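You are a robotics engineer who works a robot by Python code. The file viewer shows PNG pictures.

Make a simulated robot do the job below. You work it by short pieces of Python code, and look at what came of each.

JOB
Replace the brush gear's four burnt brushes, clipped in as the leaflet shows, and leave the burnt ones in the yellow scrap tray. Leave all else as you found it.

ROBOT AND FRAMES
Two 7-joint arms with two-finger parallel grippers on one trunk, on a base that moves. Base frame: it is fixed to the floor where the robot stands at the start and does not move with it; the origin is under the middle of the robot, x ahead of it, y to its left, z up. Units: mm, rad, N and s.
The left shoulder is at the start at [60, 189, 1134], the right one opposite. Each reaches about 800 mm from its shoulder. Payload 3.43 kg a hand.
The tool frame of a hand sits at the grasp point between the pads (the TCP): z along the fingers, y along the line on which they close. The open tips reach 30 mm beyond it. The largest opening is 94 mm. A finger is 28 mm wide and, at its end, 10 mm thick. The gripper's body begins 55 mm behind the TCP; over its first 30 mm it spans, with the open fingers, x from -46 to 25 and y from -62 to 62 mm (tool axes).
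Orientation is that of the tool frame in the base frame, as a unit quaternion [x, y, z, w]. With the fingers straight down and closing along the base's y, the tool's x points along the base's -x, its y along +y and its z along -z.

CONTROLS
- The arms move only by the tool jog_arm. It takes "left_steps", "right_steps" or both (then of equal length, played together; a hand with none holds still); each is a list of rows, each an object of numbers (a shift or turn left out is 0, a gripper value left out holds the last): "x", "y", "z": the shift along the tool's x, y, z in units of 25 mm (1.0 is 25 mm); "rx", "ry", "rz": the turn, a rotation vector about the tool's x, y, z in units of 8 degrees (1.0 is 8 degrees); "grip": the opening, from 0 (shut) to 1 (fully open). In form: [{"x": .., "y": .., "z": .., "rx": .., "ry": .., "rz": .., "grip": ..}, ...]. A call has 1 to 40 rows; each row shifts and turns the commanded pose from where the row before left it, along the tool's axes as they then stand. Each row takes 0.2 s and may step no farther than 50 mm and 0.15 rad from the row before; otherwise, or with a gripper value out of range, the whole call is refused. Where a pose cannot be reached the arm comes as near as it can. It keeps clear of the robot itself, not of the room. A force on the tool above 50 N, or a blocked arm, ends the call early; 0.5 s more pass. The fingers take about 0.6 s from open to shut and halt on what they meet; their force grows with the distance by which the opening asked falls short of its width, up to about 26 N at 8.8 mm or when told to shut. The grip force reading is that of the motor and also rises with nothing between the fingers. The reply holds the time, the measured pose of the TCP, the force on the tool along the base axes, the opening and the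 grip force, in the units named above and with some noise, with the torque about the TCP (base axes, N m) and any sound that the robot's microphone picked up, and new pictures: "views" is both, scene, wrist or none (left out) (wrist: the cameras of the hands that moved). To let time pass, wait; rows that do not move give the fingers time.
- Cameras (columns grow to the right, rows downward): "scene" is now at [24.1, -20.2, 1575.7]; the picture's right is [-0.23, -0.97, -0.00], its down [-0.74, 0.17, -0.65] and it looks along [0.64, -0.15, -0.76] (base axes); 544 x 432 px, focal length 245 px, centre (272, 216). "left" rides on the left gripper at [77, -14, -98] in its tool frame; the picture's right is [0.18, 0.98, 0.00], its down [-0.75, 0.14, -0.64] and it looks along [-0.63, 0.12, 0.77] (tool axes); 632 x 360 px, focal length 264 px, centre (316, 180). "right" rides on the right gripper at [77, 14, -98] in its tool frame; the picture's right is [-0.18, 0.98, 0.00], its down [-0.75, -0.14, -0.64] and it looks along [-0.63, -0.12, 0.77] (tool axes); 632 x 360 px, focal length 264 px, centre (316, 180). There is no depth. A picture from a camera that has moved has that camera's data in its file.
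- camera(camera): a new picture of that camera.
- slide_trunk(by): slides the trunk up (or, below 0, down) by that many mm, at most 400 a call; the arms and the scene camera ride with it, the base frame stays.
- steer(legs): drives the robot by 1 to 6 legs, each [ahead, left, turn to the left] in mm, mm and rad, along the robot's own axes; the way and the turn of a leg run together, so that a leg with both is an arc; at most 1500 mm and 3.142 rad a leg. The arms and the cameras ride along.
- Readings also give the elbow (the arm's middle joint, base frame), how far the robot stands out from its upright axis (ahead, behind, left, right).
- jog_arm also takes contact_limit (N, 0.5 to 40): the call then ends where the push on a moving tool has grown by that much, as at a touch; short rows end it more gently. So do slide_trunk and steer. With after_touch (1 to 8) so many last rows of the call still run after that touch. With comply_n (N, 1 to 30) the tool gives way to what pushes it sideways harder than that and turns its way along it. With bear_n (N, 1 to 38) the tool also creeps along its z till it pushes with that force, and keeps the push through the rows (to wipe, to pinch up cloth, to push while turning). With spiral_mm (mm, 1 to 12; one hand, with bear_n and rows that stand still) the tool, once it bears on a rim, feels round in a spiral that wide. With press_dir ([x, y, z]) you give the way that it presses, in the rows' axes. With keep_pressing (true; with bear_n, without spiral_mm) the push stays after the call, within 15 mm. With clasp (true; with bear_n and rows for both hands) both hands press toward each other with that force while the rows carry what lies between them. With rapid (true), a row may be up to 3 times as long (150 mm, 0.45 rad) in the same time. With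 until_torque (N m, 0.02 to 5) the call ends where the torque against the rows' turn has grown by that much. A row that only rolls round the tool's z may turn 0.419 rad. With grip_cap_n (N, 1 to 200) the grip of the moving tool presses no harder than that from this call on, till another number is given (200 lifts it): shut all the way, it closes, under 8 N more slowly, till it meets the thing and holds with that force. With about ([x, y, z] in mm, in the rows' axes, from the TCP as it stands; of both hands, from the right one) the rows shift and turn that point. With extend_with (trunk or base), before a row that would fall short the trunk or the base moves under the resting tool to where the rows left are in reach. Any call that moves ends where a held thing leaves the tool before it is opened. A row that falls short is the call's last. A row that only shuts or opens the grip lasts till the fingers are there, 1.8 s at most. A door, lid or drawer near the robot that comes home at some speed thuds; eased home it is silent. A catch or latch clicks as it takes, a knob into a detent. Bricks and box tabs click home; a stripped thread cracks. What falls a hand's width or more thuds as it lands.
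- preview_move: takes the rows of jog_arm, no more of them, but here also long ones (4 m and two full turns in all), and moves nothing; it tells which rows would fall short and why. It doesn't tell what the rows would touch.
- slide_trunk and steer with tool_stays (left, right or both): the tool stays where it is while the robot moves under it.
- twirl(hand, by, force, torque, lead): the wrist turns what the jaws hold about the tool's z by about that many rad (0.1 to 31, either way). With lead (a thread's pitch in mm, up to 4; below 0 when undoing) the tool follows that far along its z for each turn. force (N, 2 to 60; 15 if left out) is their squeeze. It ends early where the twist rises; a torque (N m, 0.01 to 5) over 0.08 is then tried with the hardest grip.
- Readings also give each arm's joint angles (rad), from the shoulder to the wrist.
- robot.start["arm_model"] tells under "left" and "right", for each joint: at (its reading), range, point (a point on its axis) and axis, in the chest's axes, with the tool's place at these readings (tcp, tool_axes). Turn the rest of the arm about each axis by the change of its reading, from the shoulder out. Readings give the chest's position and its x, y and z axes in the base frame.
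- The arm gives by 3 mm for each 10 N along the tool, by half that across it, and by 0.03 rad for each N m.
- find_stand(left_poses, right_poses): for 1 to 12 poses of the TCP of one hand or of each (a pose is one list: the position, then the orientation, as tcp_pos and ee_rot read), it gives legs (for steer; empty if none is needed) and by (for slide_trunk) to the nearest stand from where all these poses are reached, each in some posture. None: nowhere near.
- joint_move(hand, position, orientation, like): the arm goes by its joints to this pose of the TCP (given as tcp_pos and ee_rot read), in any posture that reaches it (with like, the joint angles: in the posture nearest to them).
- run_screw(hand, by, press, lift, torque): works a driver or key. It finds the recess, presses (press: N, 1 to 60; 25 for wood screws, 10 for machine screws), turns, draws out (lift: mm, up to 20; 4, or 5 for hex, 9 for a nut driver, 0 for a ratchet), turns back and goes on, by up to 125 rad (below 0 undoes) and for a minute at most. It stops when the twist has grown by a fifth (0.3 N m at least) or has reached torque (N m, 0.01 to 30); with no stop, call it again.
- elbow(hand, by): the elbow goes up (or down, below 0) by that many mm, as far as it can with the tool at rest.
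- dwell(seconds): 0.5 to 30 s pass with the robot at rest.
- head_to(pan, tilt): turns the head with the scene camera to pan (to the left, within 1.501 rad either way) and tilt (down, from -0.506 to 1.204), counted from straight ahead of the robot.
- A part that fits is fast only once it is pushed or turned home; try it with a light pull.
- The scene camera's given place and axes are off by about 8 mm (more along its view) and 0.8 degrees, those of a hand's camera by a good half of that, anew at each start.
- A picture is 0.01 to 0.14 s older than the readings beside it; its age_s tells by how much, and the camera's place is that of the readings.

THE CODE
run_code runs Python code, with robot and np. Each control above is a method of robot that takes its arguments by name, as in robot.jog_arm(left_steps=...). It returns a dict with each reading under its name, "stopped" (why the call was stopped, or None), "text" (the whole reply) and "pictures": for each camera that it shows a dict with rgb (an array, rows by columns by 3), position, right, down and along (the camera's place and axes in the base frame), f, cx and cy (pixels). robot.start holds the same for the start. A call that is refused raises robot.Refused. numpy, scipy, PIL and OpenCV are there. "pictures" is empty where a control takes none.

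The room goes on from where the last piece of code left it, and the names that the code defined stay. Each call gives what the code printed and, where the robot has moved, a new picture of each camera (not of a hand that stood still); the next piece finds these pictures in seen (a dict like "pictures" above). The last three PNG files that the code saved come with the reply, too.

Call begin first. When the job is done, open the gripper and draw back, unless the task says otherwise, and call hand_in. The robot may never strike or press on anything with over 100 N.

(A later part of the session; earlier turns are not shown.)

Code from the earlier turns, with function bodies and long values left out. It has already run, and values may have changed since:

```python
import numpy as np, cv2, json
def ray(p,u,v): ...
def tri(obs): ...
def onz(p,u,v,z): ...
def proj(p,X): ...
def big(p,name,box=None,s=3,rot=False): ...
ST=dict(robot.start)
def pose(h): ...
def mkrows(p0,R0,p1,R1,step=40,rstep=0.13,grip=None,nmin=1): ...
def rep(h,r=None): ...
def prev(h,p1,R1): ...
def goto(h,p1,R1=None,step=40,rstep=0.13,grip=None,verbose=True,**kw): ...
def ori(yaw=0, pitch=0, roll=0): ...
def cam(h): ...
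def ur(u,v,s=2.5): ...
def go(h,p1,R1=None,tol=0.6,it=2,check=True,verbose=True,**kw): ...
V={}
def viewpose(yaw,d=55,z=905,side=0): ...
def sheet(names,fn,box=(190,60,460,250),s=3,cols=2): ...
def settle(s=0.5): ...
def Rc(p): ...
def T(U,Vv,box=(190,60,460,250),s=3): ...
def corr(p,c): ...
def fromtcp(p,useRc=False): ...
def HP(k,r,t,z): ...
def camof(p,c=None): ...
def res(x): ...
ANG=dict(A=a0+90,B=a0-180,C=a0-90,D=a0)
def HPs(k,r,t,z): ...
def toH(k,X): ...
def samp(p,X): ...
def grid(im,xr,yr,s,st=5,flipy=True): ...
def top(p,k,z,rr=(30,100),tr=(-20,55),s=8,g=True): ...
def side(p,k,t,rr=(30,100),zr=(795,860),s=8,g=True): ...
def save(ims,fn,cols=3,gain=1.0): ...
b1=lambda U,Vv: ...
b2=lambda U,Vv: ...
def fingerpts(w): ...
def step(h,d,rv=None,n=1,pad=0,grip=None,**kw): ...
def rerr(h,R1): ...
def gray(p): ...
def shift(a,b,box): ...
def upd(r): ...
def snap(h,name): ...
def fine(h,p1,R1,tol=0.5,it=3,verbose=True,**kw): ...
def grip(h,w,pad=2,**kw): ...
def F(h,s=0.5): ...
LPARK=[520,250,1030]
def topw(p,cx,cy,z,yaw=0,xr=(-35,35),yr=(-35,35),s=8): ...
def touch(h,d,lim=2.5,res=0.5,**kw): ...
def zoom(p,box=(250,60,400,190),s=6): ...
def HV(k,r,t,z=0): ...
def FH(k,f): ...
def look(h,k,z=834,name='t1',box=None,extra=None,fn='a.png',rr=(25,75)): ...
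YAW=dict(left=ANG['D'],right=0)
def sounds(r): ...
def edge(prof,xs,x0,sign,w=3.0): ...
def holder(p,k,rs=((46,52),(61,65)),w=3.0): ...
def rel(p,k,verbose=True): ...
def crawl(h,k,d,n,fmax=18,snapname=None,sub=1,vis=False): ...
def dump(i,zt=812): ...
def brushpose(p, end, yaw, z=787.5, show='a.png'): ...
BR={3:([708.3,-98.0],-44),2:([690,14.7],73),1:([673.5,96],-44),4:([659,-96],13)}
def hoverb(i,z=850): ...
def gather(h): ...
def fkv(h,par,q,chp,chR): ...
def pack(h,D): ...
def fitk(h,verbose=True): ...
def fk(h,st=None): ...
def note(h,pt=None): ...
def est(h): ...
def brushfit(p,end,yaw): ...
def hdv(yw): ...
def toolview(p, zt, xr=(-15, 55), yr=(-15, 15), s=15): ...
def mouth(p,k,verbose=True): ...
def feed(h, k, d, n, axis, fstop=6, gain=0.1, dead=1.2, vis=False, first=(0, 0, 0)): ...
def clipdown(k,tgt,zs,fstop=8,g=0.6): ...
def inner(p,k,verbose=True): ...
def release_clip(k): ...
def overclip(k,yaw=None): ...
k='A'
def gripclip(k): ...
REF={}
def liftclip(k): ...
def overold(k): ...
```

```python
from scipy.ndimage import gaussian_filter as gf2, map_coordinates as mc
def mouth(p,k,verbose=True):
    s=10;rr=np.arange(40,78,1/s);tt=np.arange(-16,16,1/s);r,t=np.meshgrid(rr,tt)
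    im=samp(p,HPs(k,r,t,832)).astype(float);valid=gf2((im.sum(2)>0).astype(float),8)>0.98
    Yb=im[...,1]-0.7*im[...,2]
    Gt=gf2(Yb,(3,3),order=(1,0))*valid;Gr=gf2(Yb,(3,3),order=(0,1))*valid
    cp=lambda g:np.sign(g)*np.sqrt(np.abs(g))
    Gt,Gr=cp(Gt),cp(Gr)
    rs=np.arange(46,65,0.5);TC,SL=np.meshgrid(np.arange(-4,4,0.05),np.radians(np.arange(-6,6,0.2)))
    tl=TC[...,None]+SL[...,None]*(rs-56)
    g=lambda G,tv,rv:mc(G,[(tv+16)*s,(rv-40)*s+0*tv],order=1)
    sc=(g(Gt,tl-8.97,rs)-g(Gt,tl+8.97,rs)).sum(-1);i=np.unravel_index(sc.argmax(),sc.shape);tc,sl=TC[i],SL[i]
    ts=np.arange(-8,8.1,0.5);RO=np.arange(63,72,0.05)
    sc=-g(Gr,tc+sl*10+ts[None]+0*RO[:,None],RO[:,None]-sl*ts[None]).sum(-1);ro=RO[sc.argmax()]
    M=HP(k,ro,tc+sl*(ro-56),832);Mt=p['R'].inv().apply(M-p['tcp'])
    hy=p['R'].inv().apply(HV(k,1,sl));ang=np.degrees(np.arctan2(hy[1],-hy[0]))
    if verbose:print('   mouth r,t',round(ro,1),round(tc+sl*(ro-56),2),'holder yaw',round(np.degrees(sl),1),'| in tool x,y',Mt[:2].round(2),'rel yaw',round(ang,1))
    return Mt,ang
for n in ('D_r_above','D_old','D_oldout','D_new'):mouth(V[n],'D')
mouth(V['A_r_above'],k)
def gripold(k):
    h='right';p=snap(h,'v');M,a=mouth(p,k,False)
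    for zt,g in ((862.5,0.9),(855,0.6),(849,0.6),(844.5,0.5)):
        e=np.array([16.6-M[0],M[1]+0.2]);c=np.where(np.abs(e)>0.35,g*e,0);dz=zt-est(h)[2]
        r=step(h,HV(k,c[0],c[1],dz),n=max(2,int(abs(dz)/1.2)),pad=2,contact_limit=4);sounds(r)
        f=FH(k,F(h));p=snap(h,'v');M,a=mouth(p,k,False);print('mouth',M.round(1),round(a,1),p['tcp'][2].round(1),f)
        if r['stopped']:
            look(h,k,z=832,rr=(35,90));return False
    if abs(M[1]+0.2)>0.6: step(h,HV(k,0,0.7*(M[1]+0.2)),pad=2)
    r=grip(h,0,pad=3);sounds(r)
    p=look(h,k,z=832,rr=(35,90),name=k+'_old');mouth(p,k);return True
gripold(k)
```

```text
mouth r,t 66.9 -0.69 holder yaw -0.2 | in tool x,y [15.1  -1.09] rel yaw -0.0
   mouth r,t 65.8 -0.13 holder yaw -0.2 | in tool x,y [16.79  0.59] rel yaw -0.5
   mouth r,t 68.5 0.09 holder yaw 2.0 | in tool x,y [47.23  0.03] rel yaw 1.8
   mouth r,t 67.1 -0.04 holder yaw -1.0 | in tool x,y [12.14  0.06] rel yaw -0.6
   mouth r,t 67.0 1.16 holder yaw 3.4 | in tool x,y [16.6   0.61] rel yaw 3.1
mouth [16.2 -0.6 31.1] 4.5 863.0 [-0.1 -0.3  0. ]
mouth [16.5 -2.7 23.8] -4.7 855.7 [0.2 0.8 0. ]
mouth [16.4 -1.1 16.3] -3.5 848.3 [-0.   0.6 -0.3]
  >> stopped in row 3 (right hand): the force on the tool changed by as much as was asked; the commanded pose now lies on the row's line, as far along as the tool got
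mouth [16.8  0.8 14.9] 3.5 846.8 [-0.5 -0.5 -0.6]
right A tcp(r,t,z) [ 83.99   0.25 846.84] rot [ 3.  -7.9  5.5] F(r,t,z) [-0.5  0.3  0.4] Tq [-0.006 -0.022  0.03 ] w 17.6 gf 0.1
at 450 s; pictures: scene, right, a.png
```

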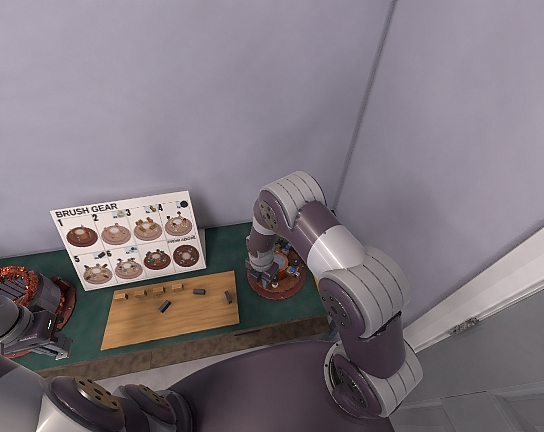

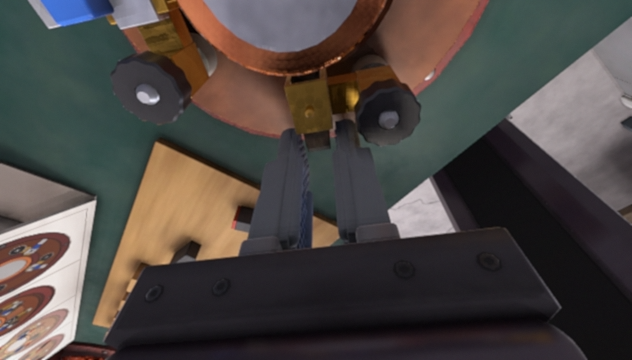

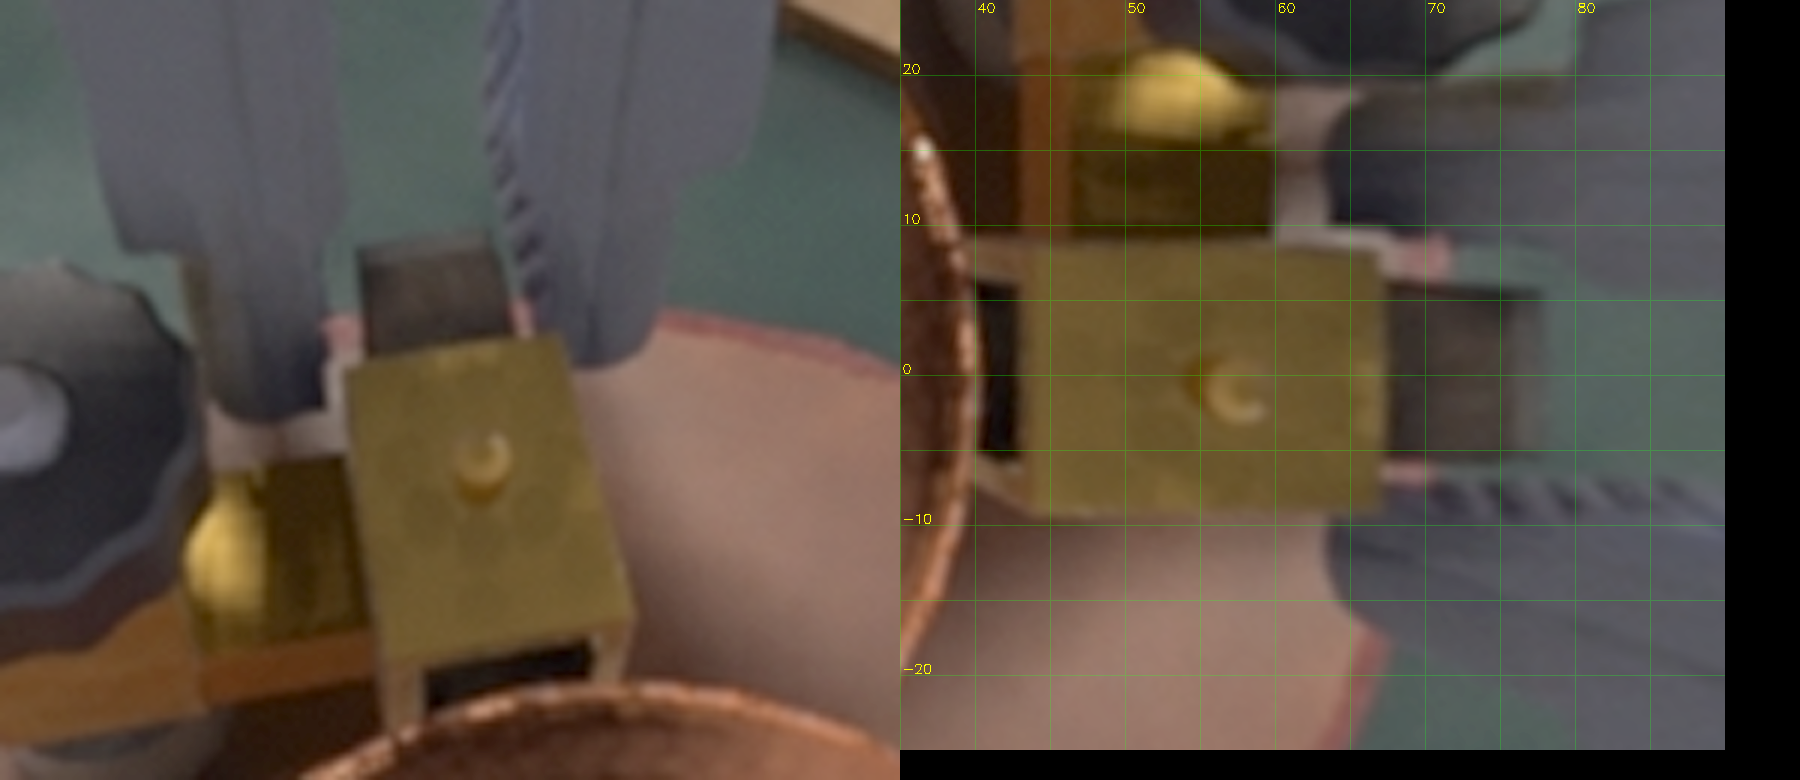

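```python
def mouth(p,k,verbose=True):
    s=10;rr=np.arange(40,78,1/s);tt=np.arange(-16,16,1/s);r,t=np.meshgrid(rr,tt)
    im=samp(p,HPs(k,r,t,832)).astype(float);valid=gf2((im.sum(2)>0).astype(float),8)>0.98
    Gt=np.sqrt(np.linalg.norm(gf2(im,(2.5,5,0),order=(1,0,0)),axis=2))*valid
    Gr=np.sqrt(np.linalg.norm(gf2(im,(5,2.5,0),order=(0,1,0)),axis=2))*valid
    rs=np.arange(46,65,0.5);TC,SL=np.meshgrid(np.arange(-4,4,0.05),np.radians(np.arange(-6,6,0.2)))
    tl=TC[...,None]+SL[...,None]*(rs-56)
    g=lambda G,tv,rv:mc(G,[(tv+16)*s,(rv-40)*s+0*tv],order=1)
    sc=(g(Gt,tl-8.97,rs)+g(Gt,tl+8.97,rs)).sum(-1);i=np.unravel_index(sc.argmax(),sc.shape);tc,sl=TC[i],SL[i]
    ts=np.arange(-8,8.1,0.5);RO=np.arange(63.5,71,0.05)
    sc=g(Gr,tc+sl*10+ts[None]+0*RO[:,None],RO[:,None]-sl*ts[None]).sum(-1);ro=RO[sc.argmax()]
    M=HP(k,ro,tc+sl*(ro-56),832);Mt=p['R'].inv().apply(M-p['tcp'])
    hy=p['R'].inv().apply(HV(k,1,sl));ang=np.degrees(np.arctan2(hy[1],-hy[0]))
    if verbose:print('   mouth r,t',round(ro,1),round(tc+sl*(ro-56),2),'holder yaw',round(np.degrees(sl),1),'| in tool x,y',Mt[:2].round(2),'rel yaw',round(ang,1))
    return Mt,ang
for n in ('D_r_above','D_old','D_oldout','D_new'):mouth(V[n],'D')
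mouth(V['A_r_above'],k);M,a=mouth(V['t1'],k)
def closeold(k):
    h='right'
    r=grip(h,14.2,pad=2);sounds(r)
    r=step(h,HV(k,0,0,844.8-est(h)[2]),n=3,pad=2,contact_limit=4);sounds(r)
    r=grip(h,0,pad=3);sounds(r)
    p=look(h,k,z=832,rr=(35,90),name=k+'_old');mouth(p,k)
step('right',(0,0,1.0),pad=1)
closeold(k)
```

```text
mouth r,t 66.9 -0.69 holder yaw -0.2 | in tool x,y [15.1  -1.09] rel yaw -0.0
   mouth r,t 65.8 -0.17 holder yaw -0.4 | in tool x,y [16.79  0.56] rel yaw -0.7
   mouth r,t 68.5 0.13 holder yaw 2.2 | in tool x,y [47.23  0.07] rel yaw 2.0
   mouth r,t 67.2 -0.05 holder yaw -1.0 | in tool x,y [12.09  0.06] rel yaw -0.6
   mouth r,t 67.2 0.22 holder yaw -0.4 | in tool x,y [16.46 -0.33] rel yaw -0.7
   mouth r,t 67.2 -0.12 holder yaw 0.4 | in tool x,y [16.69 -0.17] rel yaw 0.1
right A tcp(r,t,z) [ 82.98  -0.35 844.55] rot [-0.6 -6.3  4.7] F(r,t,z) [-0.6 -0.2  0.1] Tq [-0.007 -0.007  0.01 ] w 11.4 gf 26.1
   mouth r,t 67.1 -0.04 holder yaw 0.8 | in tool x,y [15.78  0.45] rel yaw 0.5
at 454 s; pictures: scene, right, a.png
```

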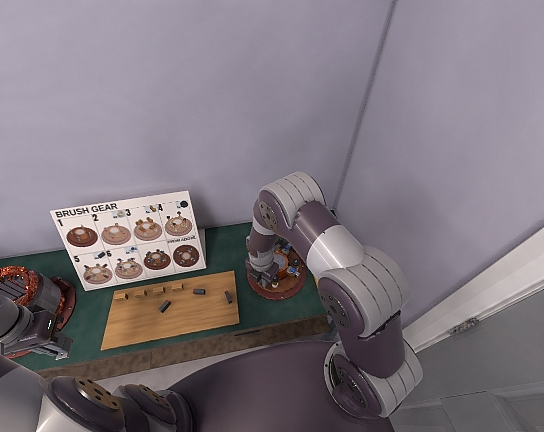

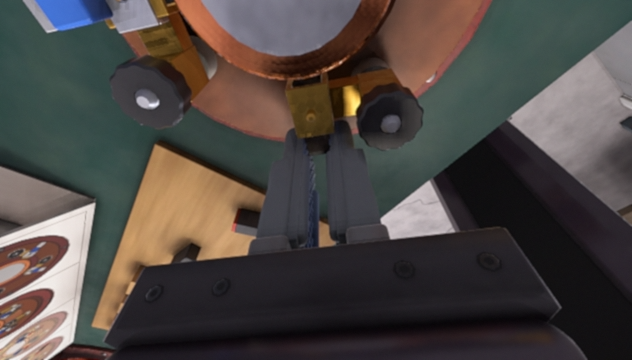

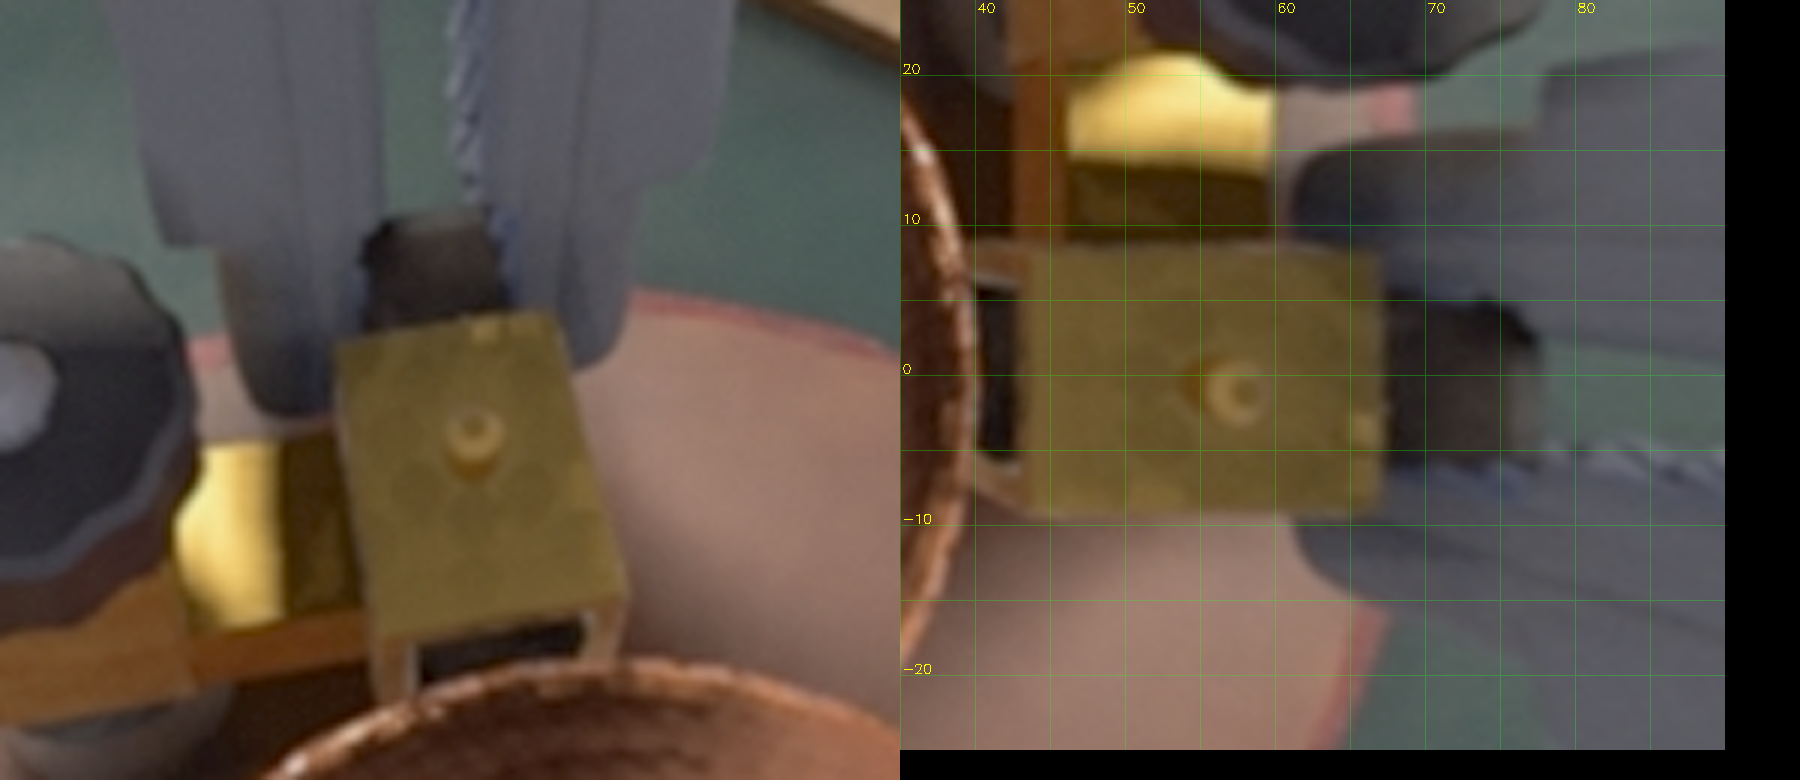

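```python
def pullold(k):
    h='right'
    ok=feed(h,k,(1.5,0,0),6,0,fstop=7,vis=True,first=(0,0.2,0.4),gain=0.13,dead=1.0) and feed(h,k,(2.5,0,0),9,0,fstop=7,vis=True,gain=0.13,dead=1.0)
    p=look(h,k,z=832,rr=(40,95),name=k+'_oldout');mouth(p,k);return ok
pullold(k)
```

```text
0 [ 84.1  -0.4 844.7] (array([17.4,  0.4]), np.float64(0.1)) F [ 0.2  0.9 -0.1] Tq [-0.008  0.021  0.02 ] w 11.4
1 [ 86.3  -0.8 845.1] (array([18.8,  0.4]), np.float64(0.3)) F [ 1.2 -0.3 -0.3] Tq [-0.042 -0.017 -0.03 ] w 11.4
2 [ 87.5  -0.5 844.5] (array([20.6,  0.5]), np.float64(0.5)) F [-0.4  1.   0.1] Tq [-0.001  0.014  0.01 ] w 11.4
3 [ 88.9   1.2 843.8] (array([22.1,  0.4]), np.float64(0.3)) F [-0.4 -2.5 -0.4] Tq [-0.037  0.019  0.1  ] w 11.4
4 [ 91.7  -0.1 844.5] (array([24.4,  0.5]), np.float64(1.1)) F [ 0.3  0.  -0.2] Tq [-0.036  0.005  0.01 ] w 11.4
5 [ 92.8  -0.3 844.5] (array([25.7,  1. ]), np.float64(1.0)) F [-0.8  0.7 -0.3] Tq [ 0.   -0.   -0.04] w 11.4
0 [ 94.6  -0.7 844.5] (array([27.7,  1. ]), np.float64(1.1)) F [0.6 0.5 0.3] Tq [ 0.036 -0.005 -0.07 ] w 11.4
1 [ 96.7  -0.2 844.5] (array([29.6,  0.9]), np.float64(0.9)) F [ 0.6 -0.4  0.1] Tq [ 0.022 -0.02  -0.04 ] w 11.4
2 [ 99.   -1.  844.9] (array([31.6,  0.8]), np.float64(0.6)) F [-0.9  0.3 -0.5] Tq [-0.005 -0.036 -0.02 ] w 11.4
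3 [101.5  -1.1 845. ] (array([34.1,  0.8]), np.float64(0.8)) F [ 0.2 -0.2 -0.4] Tq [-0.033 -0.037  0.   ] w 11.4
4 [103.6  -1.5 845.4] (array([36. ,  0.9]), np.float64(1.1)) F [ 0.   1.2 -1. ] Tq [ 0.044 -0.026 -0.05 ] w 11.4
5 [106.9  -0.5 845.1] (array([39.4,  0.9]), np.float64(1.0)) F [-0.2 -0.6 -0.2] Tq [-0.019 -0.037  0.01 ] w 11.4
6 [109.2  -0.7 845.4] (array([41.6,  0.7]), np.float64(0.6)) F [-0.2 -0.1  0.1] Tq [-0.001  0.014 -0.03 ] w 11.4
7 [111.   -0.3 845.2] (array([43.2,  0.5]), np.float64(0.6)) F [-0.1  0.1  0.9] Tq [0.028 0.002 0.02 ] w 11.4
8 [112.2  -0.3 844.8] (array([45.1,  0.4]), np.float64(1.0)) F [-0.1  0.6  0.4] Tq [ 0.008 -0.021  0.01 ] w 11.4
right A tcp(r,t,z) [112.21  -0.33 844.8 ] rot [ 1.  -2.6  2.9] F(r,t,z) [ 0.3 -0.8 -0.6] Tq [-0.008  0.021 -0.03 ] w 11.4 gf 26.2
   mouth r,t 67.2 -0.1 holder yaw 1.0 | in tool x,y [45.01  0.4 ] rel yaw 0.8
at 473 s; pictures: scene, right, a.png
```

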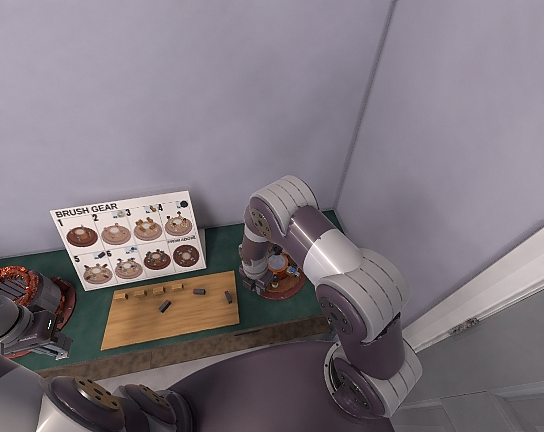

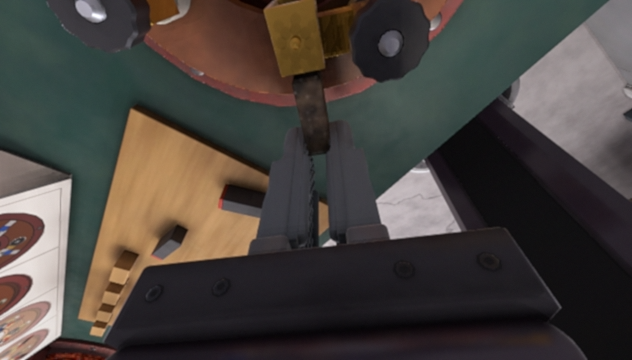

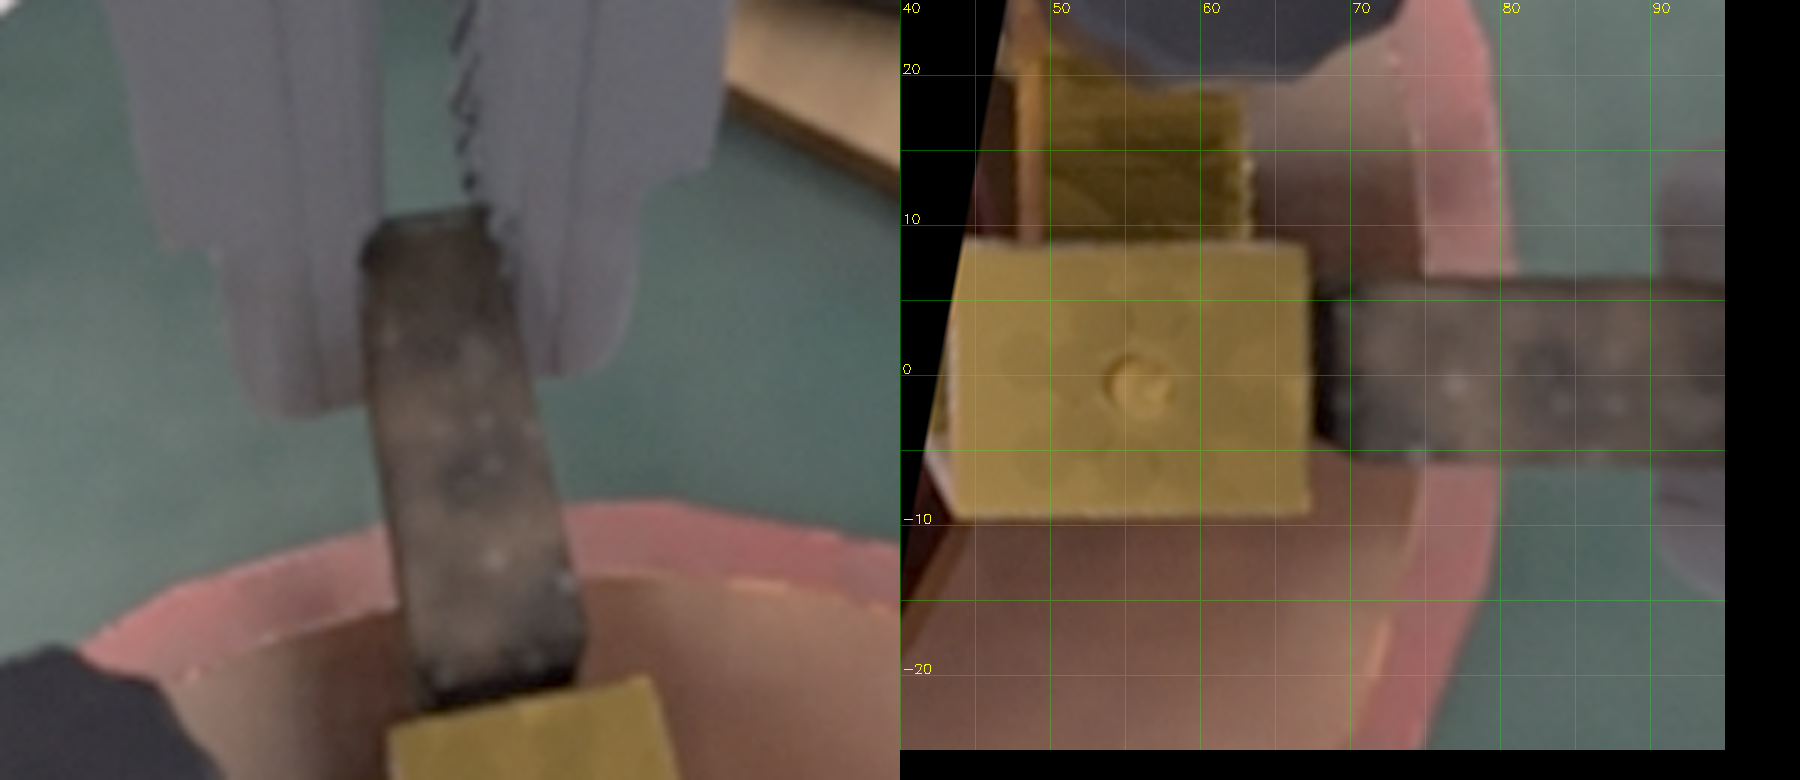

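```python
def awayold(k,i):
    h='right'
    step(h,HV(k,8,0),n=3);step(h,(0,0,20),n=3);step(h,(0,0,60),n=3)
    go(h,[650,-370,930],ori(ANG[k]/2),it=0)
    go(h,[645,-460,900],ori(0),it=0)
    dump(i)
    big(V['tray%d'%i],'c.png',box=(170,0,470,200),s=4,rot=True)
awayold(k,1)
go('right',[640,-330,930],ori(20),it=0)
go('right',[670,-80,910],ori(60),it=0)
p=hoverb(2,835)
e,yw=brushfit(p,*BR[2])
```

```text
right t 478.4 p [ 650.3 -370.1  932.2] z [ 0.  0. -1.] x [-0.412 -0.911 -0.   ] F [0.3, -0.7, -0.7] w 11.4 gf 26.2 stop None
right t 480.8 p [ 645.5 -460.2  896.3] z [-0.002  0.004 -1.   ] x [-1.     0.002  0.002] F [0.1, -0.2, -0.5] w 11.4 gf 25.8 stop None
right t 482.3 p [ 654.6 -477.1  851.8] z [ 0.002  0.004 -1.   ] x [-1.     0.    -0.002] F [0.2, 0.0, 0.0] w 11.4 gf 25.8 stop None
right t 483.3 p [ 650.6 -477.7  812.5] z [ 0.004 -0.006 -1.   ] x [-1.    -0.    -0.004] F [-0.3, 0.2, -0.5] w 11.4 gf 26.7 stop None
right fine err [-0.033  0.74  -0.94 ] [-6.  8.  0.] F [0.2, 0.0, 0.3] w 11.4
right touch True est [ 650.096 -478.457  800.104] tcp [ 649.8 -477.8  799.4] F [-0.2  0.7 -0.2]
right t 493.6 p [ 641.1 -329.1  930.7] z [ 0.003 -0.006 -1.   ] x [-0.94  -0.341 -0.001] F [-0.7, -0.3, -0.7] w 16.8 gf 0.0 stop None
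right t 496.0 p [667.5 -79.  913.7] z [-0.002  0.003 -1.   ] x [-0.492 -0.87  -0.002] F [0.2, 0.5, -0.8] w 16.8 gf 0.0 stop None
right t 497.3 p [688.1  15.8 834.9] z [ 0.003  0.002 -1.   ] x [-0.299 -0.954 -0.003] F [1.0, 0.6, 0.4] w 25.5 gf 0.2 stop None
right fine err [ 0.603  0.378 -0.817] [ 1.19  -1.609  1.305] F [-0.2, 0.4, -0.4] w 25.5
  brushfit [[-6.0, 7.2], [-5.8, 7.2], [-5.7, 7.3], [-5.5, 7.0]] end x 1.3 -> [689.772  16.129] 74.1457628381751
at 498 s; pictures: scene, right, c.png, a.png, b.png
```

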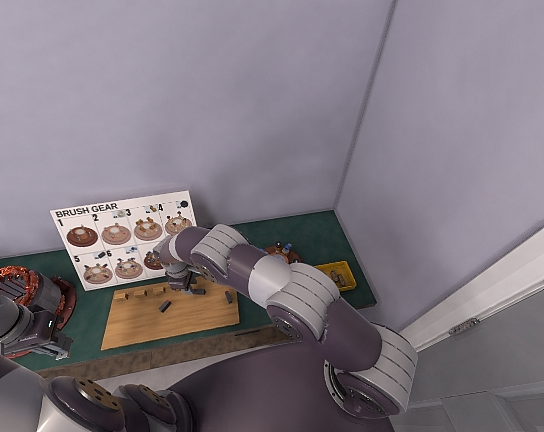

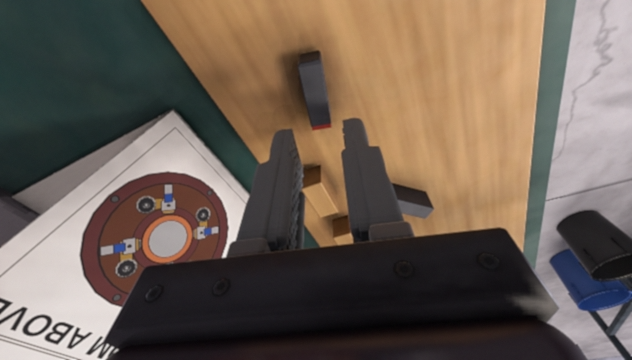

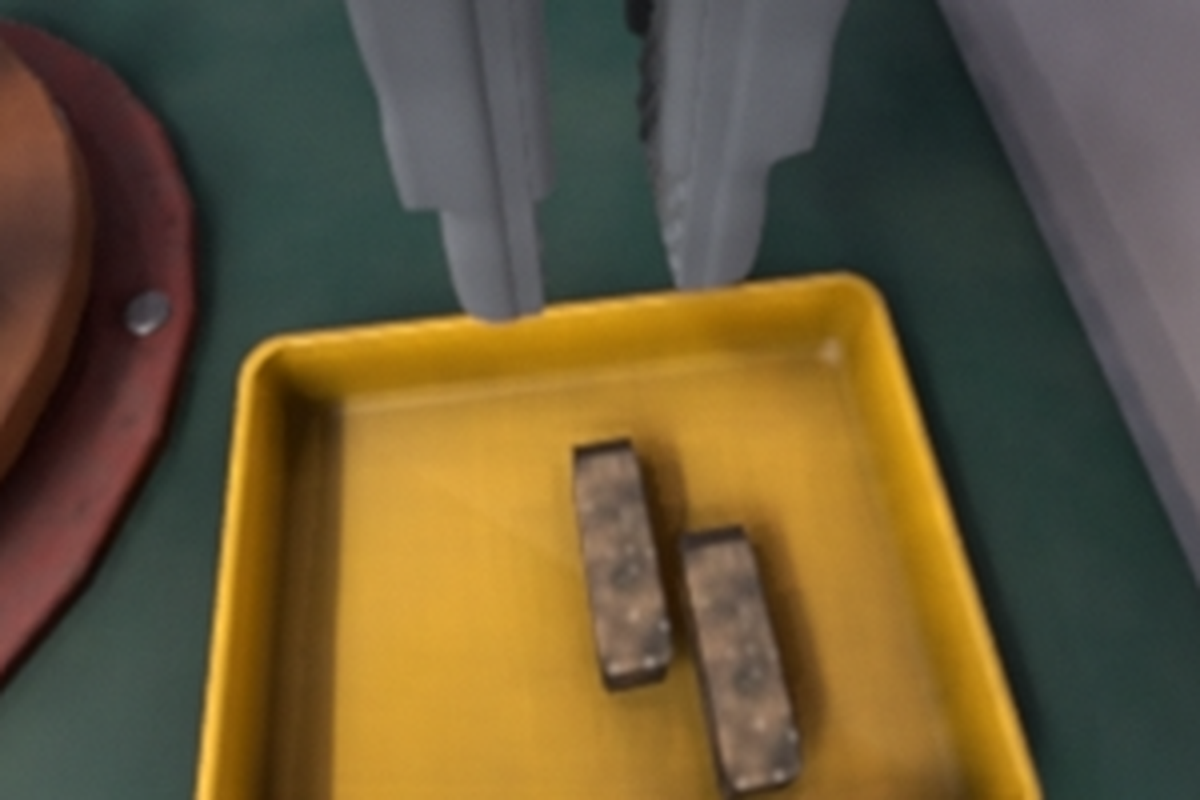

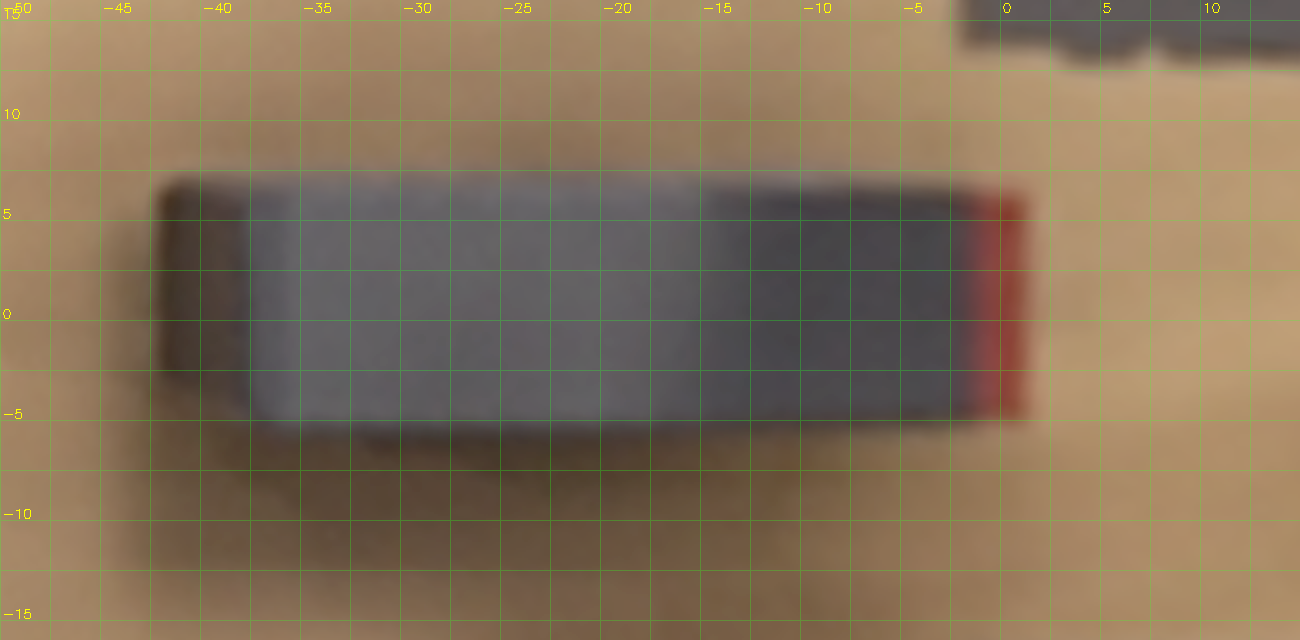

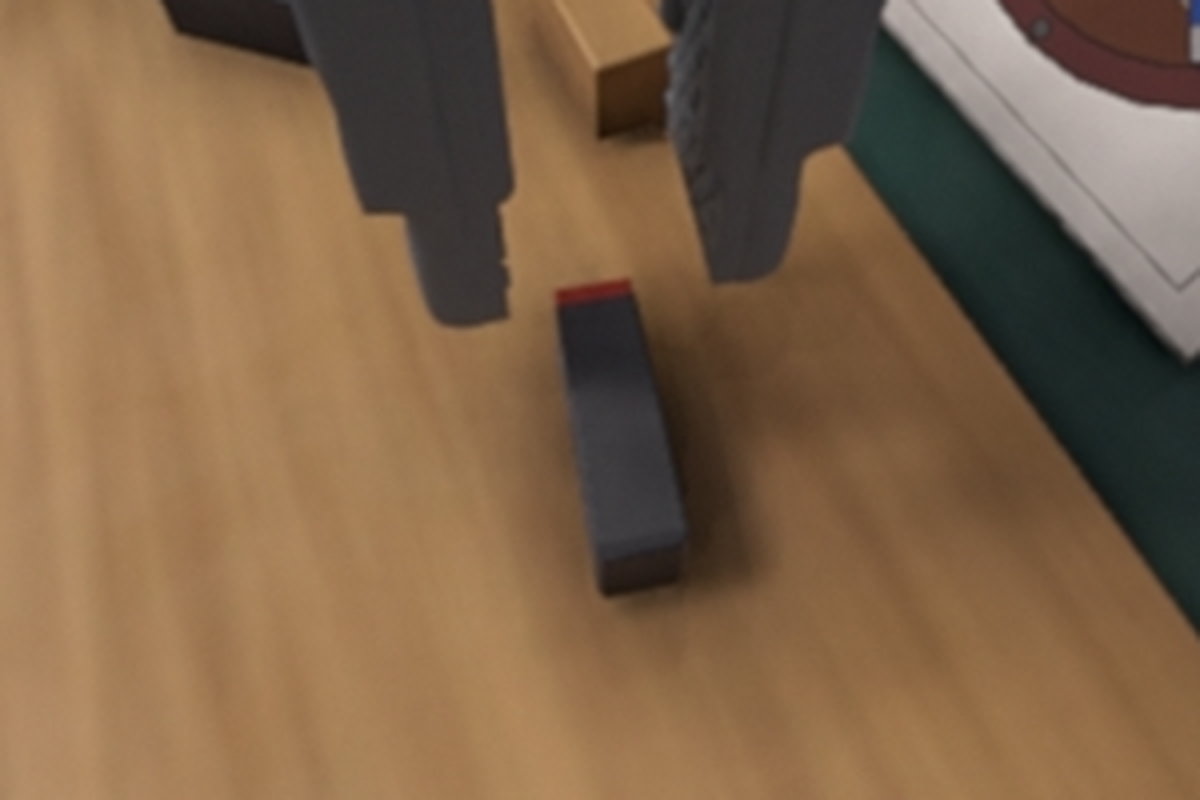

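```python
def pick(e,yw,over=3.0):
    h='right';Q=ori(yw)
    tg=np.array([*(e+over*hdv(yw)),822]);go(h,tg,Q,it=0,step=10);fine(h,tg,Q,tol=0.8,it=1)
    r=step(h,(0,0,809-est(h)[2]),n=7,contact_limit=3);sounds(r)
    settle();p=snap(h,'hb');e2,yw2=brushfit(p,e,yw)
    if abs(yw2-yw)>4 or np.linalg.norm(e2-e)>4: print('brush moved?');brushpose(p,e,yw);return None
    d=e2+over*hdv(yw)-p['tcp'][:2];print('corr',d)
    r=step(h,(d[0]*0.8,d[1]*0.8,803.2-est(h)[2]),n=5,contact_limit=3,pad=2);sounds(r)
    grip(h,14,pad=1);r=grip(h,0,pad=3);sounds(r)
    f=F(h);p=snap(h,'g0');zg=p['tcp'][2];print('F',f,'w',ST[h+'_grip_width'],'ZG',zg,pose(h)[0][2],'rot',rerr(h,Q))
    step(h,(0,0,10),n=4);step(h,(0,0,40),n=2)
    settle();p=snap(h,'g1')
    save([toolview(V['g0'],zg-787.5),toolview(V['g1'],zg-787.5)],'b.png',cols=1,gain=1.5)
    return zg
def premouth(k,zi,dy=0.0):
    h='right';YAW[h]=ANG[k]+dy;Q=ori(YAW[h]);t0=42*np.radians(dy)
    go(h,HP(k,124,t0,890),Q,it=0)
    go(h,HP(k,123,t0,zi),Q,it=0,step=10);fine(h,HP(k,121,t0,zi),Q,tol=0.8,it=1)
    step(h,HV(k,-3,0),n=2,pad=2)
    p=snap(h,'v');M,a=mouth(p,k)
    step(h,HV(k,-np.clip(M[0]-47.5,0,6),0.8*(M[1]+0.15),0.8*(zi-est(h)[2])),n=2,pad=2)
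    p=look(h,k,z=832,rr=(40,95));print('want z',zi);return mouth(p,k)
ZG=pick(e,yw)
if ZG:
    step('right',(0,0,40),n=2)
    premouth(k,ZG+40.9,0.4)
```

```text
right t 499.0 p [693.5  18.9 822.2] z [-0.002 -0.004 -1.   ] x [-0.275 -0.962  0.004] F [-0.1, 0.0, -0.5] w 25.5 gf 0.0 stop None
right fine err [-0.765  0.364 -0.125] [-2.803  0.39  -1.483] F [-0.2, 0.5, 0.6] w 25.5
  brushfit [[-6.4, 6.9], [-6.4, 6.7], [-6.5, 6.2], [-6.5, 5.8]] end x 1.0 -> [690.569  16.942] 73.85928632789803
corr [2.089 0.752]
F [-0.3 -0.5  0.2] w 11.3 ZG 802.3298579847142 802.9 rot [ 2.801 -0.39   0.113]
right t 511.2 p [ 614.3 -191.3  890. ] z [ 0.004  0.    -1.   ] x [ 0.675 -0.738  0.003] F [-0.2, -0.3, -0.8] w 11.3 gf 25.8 stop None
right t 512.5 p [ 626.4 -192.3  838.6] z [-0.001 -0.002 -1.   ] x [ 0.667 -0.745  0.001] F [0.0, 0.4, -0.3] w 11.3 gf 25.4 stop None
right fine err [0.252 0.933 0.628] [-1.828  0.812 -4.081] F [0.4, 0.0, -1.1] w 11.3
   mouth r,t 67.7 0.14 holder yaw 1.4 | in tool x,y [50.56  1.17] rel yaw 1.3
right A tcp(r,t,z) [115.44   0.95 843.  ] rot [-1.8  0.8 -4.1] F(r,t,z) [ 0.1  0.2 -0.5] Tq [-0.034 -0.023  0.02 ] w 11.3 gf 26.3
want z 843.2298579847142
   mouth r,t 67.8 0.81 holder yaw 1.0 | in tool x,y [47.63 -0.07] rel yaw 0.9
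at 515 s; pictures: scene, right, b.png, a.png
```

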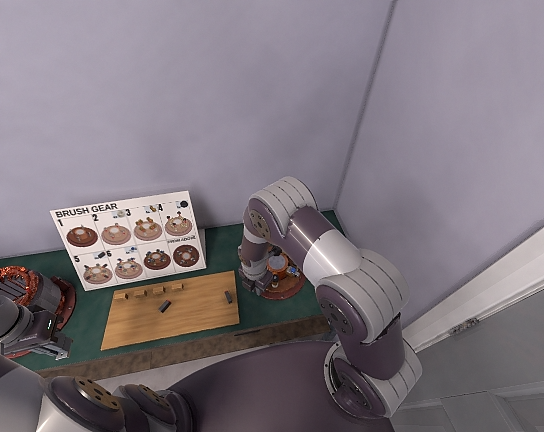

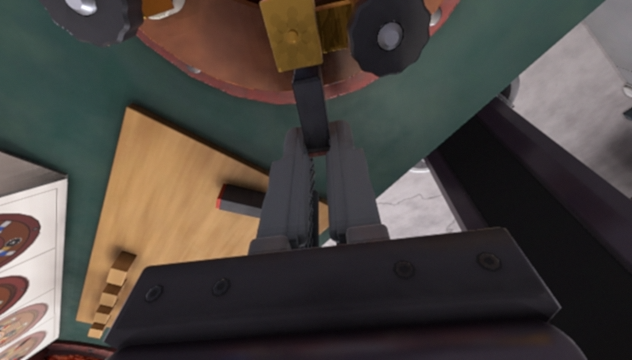

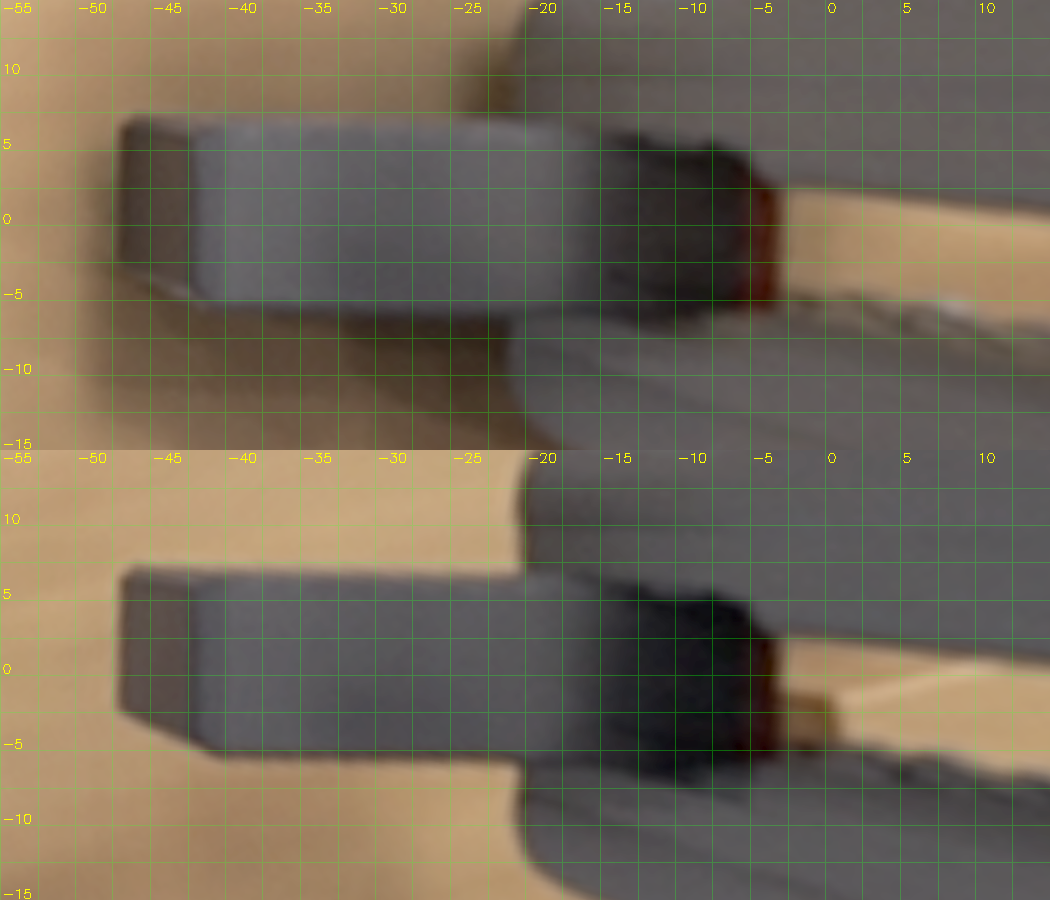

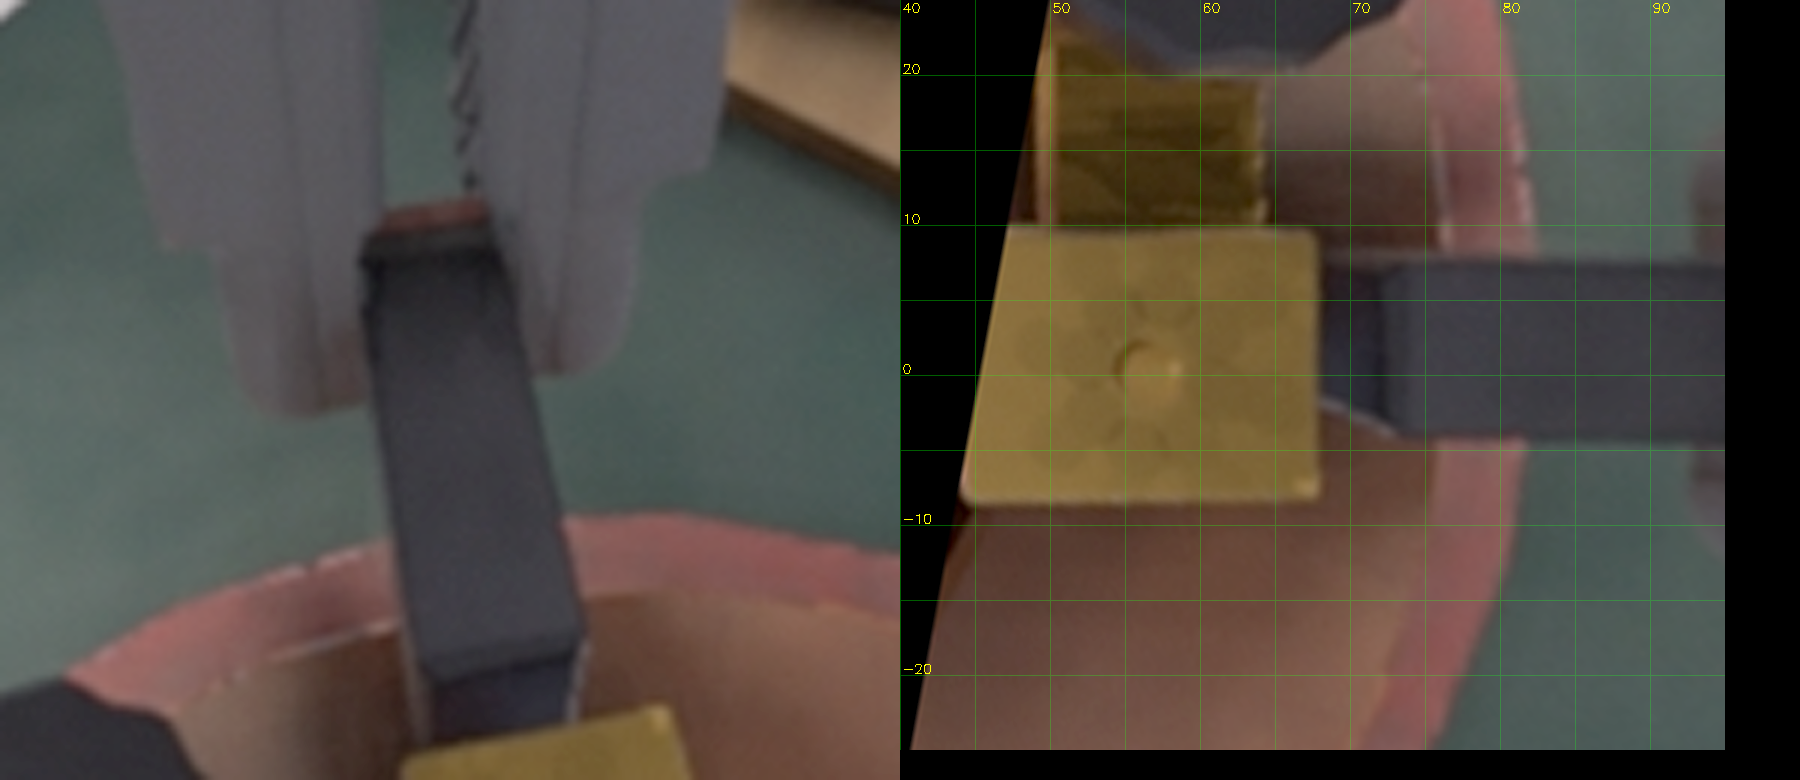

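```python
def enter(k,nose,ny,zi,depth=8,fstop=3.5):
    h='right';p=snap(h,'v');M,a=mouth(p,k,False);f=np.zeros(3)
    for i in range(16):
        gap=M[0]-nose
        if gap<-depth:return True
        if gap>-0.3:
            et=M[1]-ny;ez=zi-est(h)[2]
            c=np.array([0,np.clip(0.6*et,-.7,.7)*(abs(et)>0.25),np.clip(0.5*ez,-.6,.6)*(abs(ez)>0.4)])
        else:
            c=np.where(np.abs(f)>1.0,np.clip(f*0.14,-0.6,0.6),0);c[0]=0
        r=step(h,HV(k,*(c+[-1.5 if gap>2.5 else -1.0,0,0])),pad=3);sounds(r)
        f=FH(k,F(h));p=snap(h,'v');M,a=mouth(p,k,False)
        print(i,'gap',round(M[0]-nose,1),'y',round(M[1]-ny,1),'yaw',round(a,1),'z',p['tcp'][2].round(1),'F',f,'Tq',FH(k,np.array(ST[h+'_wrist_torque'])*100)/100)
        if r['stopped'] or f[0]>fstop or np.linalg.norm(f)>7:return False
    return False
ok=enter(k,42.5,0.45,ZG+40.9)
p=look('right',k,z=832,rr=(40,95));mouth(p,k);print(ok)
```

```text
0 gap 3.7 y -0.8 yaw 0.7 z 843.5 F [-0.1 -0.2 -0.4] Tq [ 0.007 -0.007 -0.02 ]
1 gap 2.2 y 0.1 yaw 0.9 z 843.2 F [0.9 0.1 0. ] Tq [ 0.009 -0.035 -0.04 ]
2 gap 1.6 y 0.4 yaw 0.7 z 843.1 F [ 0.2 -0.8  0.4] Tq [-0.012 -0.029 -0.02 ]
3 gap -0.0 y 0.3 yaw 0.7 z 843.8 F [-0.5 -0.3  0.2] Tq [ 0.001 -0.014  0.   ]
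4 gap -0.0 y 0.3 yaw 0.7 z 843.8 F [-0.2 -0.2 -0.2] Tq [ 0.007  0.007 -0.01 ]
5 gap -0.9 y -0.0 yaw 0.9 z 842.6 F [-0.4 -0.6  0.1] Tq [ 0.016 -0.027  0.01 ]
6 gap -2.4 y -0.2 yaw 1.0 z 843.2 F [ 0.3 -0.7  0.1] Tq [ 0.016 -0.027  0.04 ]
7 gap -2.9 y -0.0 yaw 0.5 z 843.4 F [-0.6  0.7 -0.2] Tq [ 0.022 -0.006  0.01 ]
8 gap -3.4 y 0.4 yaw 0.7 z 843.2 F [ 0.6  0.1 -0.7] Tq [ 0.008 -0.021 -0.02 ]
9 gap -5.1 y -0.0 yaw 0.8 z 843.2 F [ 0.1 -0.1 -0.9] Tq [-0.021 -0.008  0.02 ]
10 gap -5.7 y 0.1 yaw 0.6 z 842.6 F [-0.5 -0.2  0.2] Tq [0.021 0.008 0.   ]
11 gap -6.8 y -0.1 yaw 0.6 z 842.7 F [ 0.3 -0.1 -0.1] Tq [-0.001  0.014  0.02 ]
12 gap -7.5 y 0.2 yaw 0.5 z 843.1 F [ 0.3  0.  -0.1] Tq [-0.036  0.005 -0.02 ]
13 gap -9.1 y 0.2 yaw 0.7 z 843.3 F [-0.8  1.1 -1.1] Tq [ 0.009 -0.035  0.02 ]
right A tcp(r,t,z) [101.29  -0.49 843.31] rot [-1.8  0.8 -4.1] F(r,t,z) [ 0.1  0.4 -1.2] Tq [ 0.005  0.036 -0.05 ] w 11.3 gf 26.0
   mouth r,t 67.9 0.12 holder yaw 0.8 | in tool x,y [33.38  0.67] rel yaw 0.7
True
at 535 s; pictures: scene, right, a.png
```

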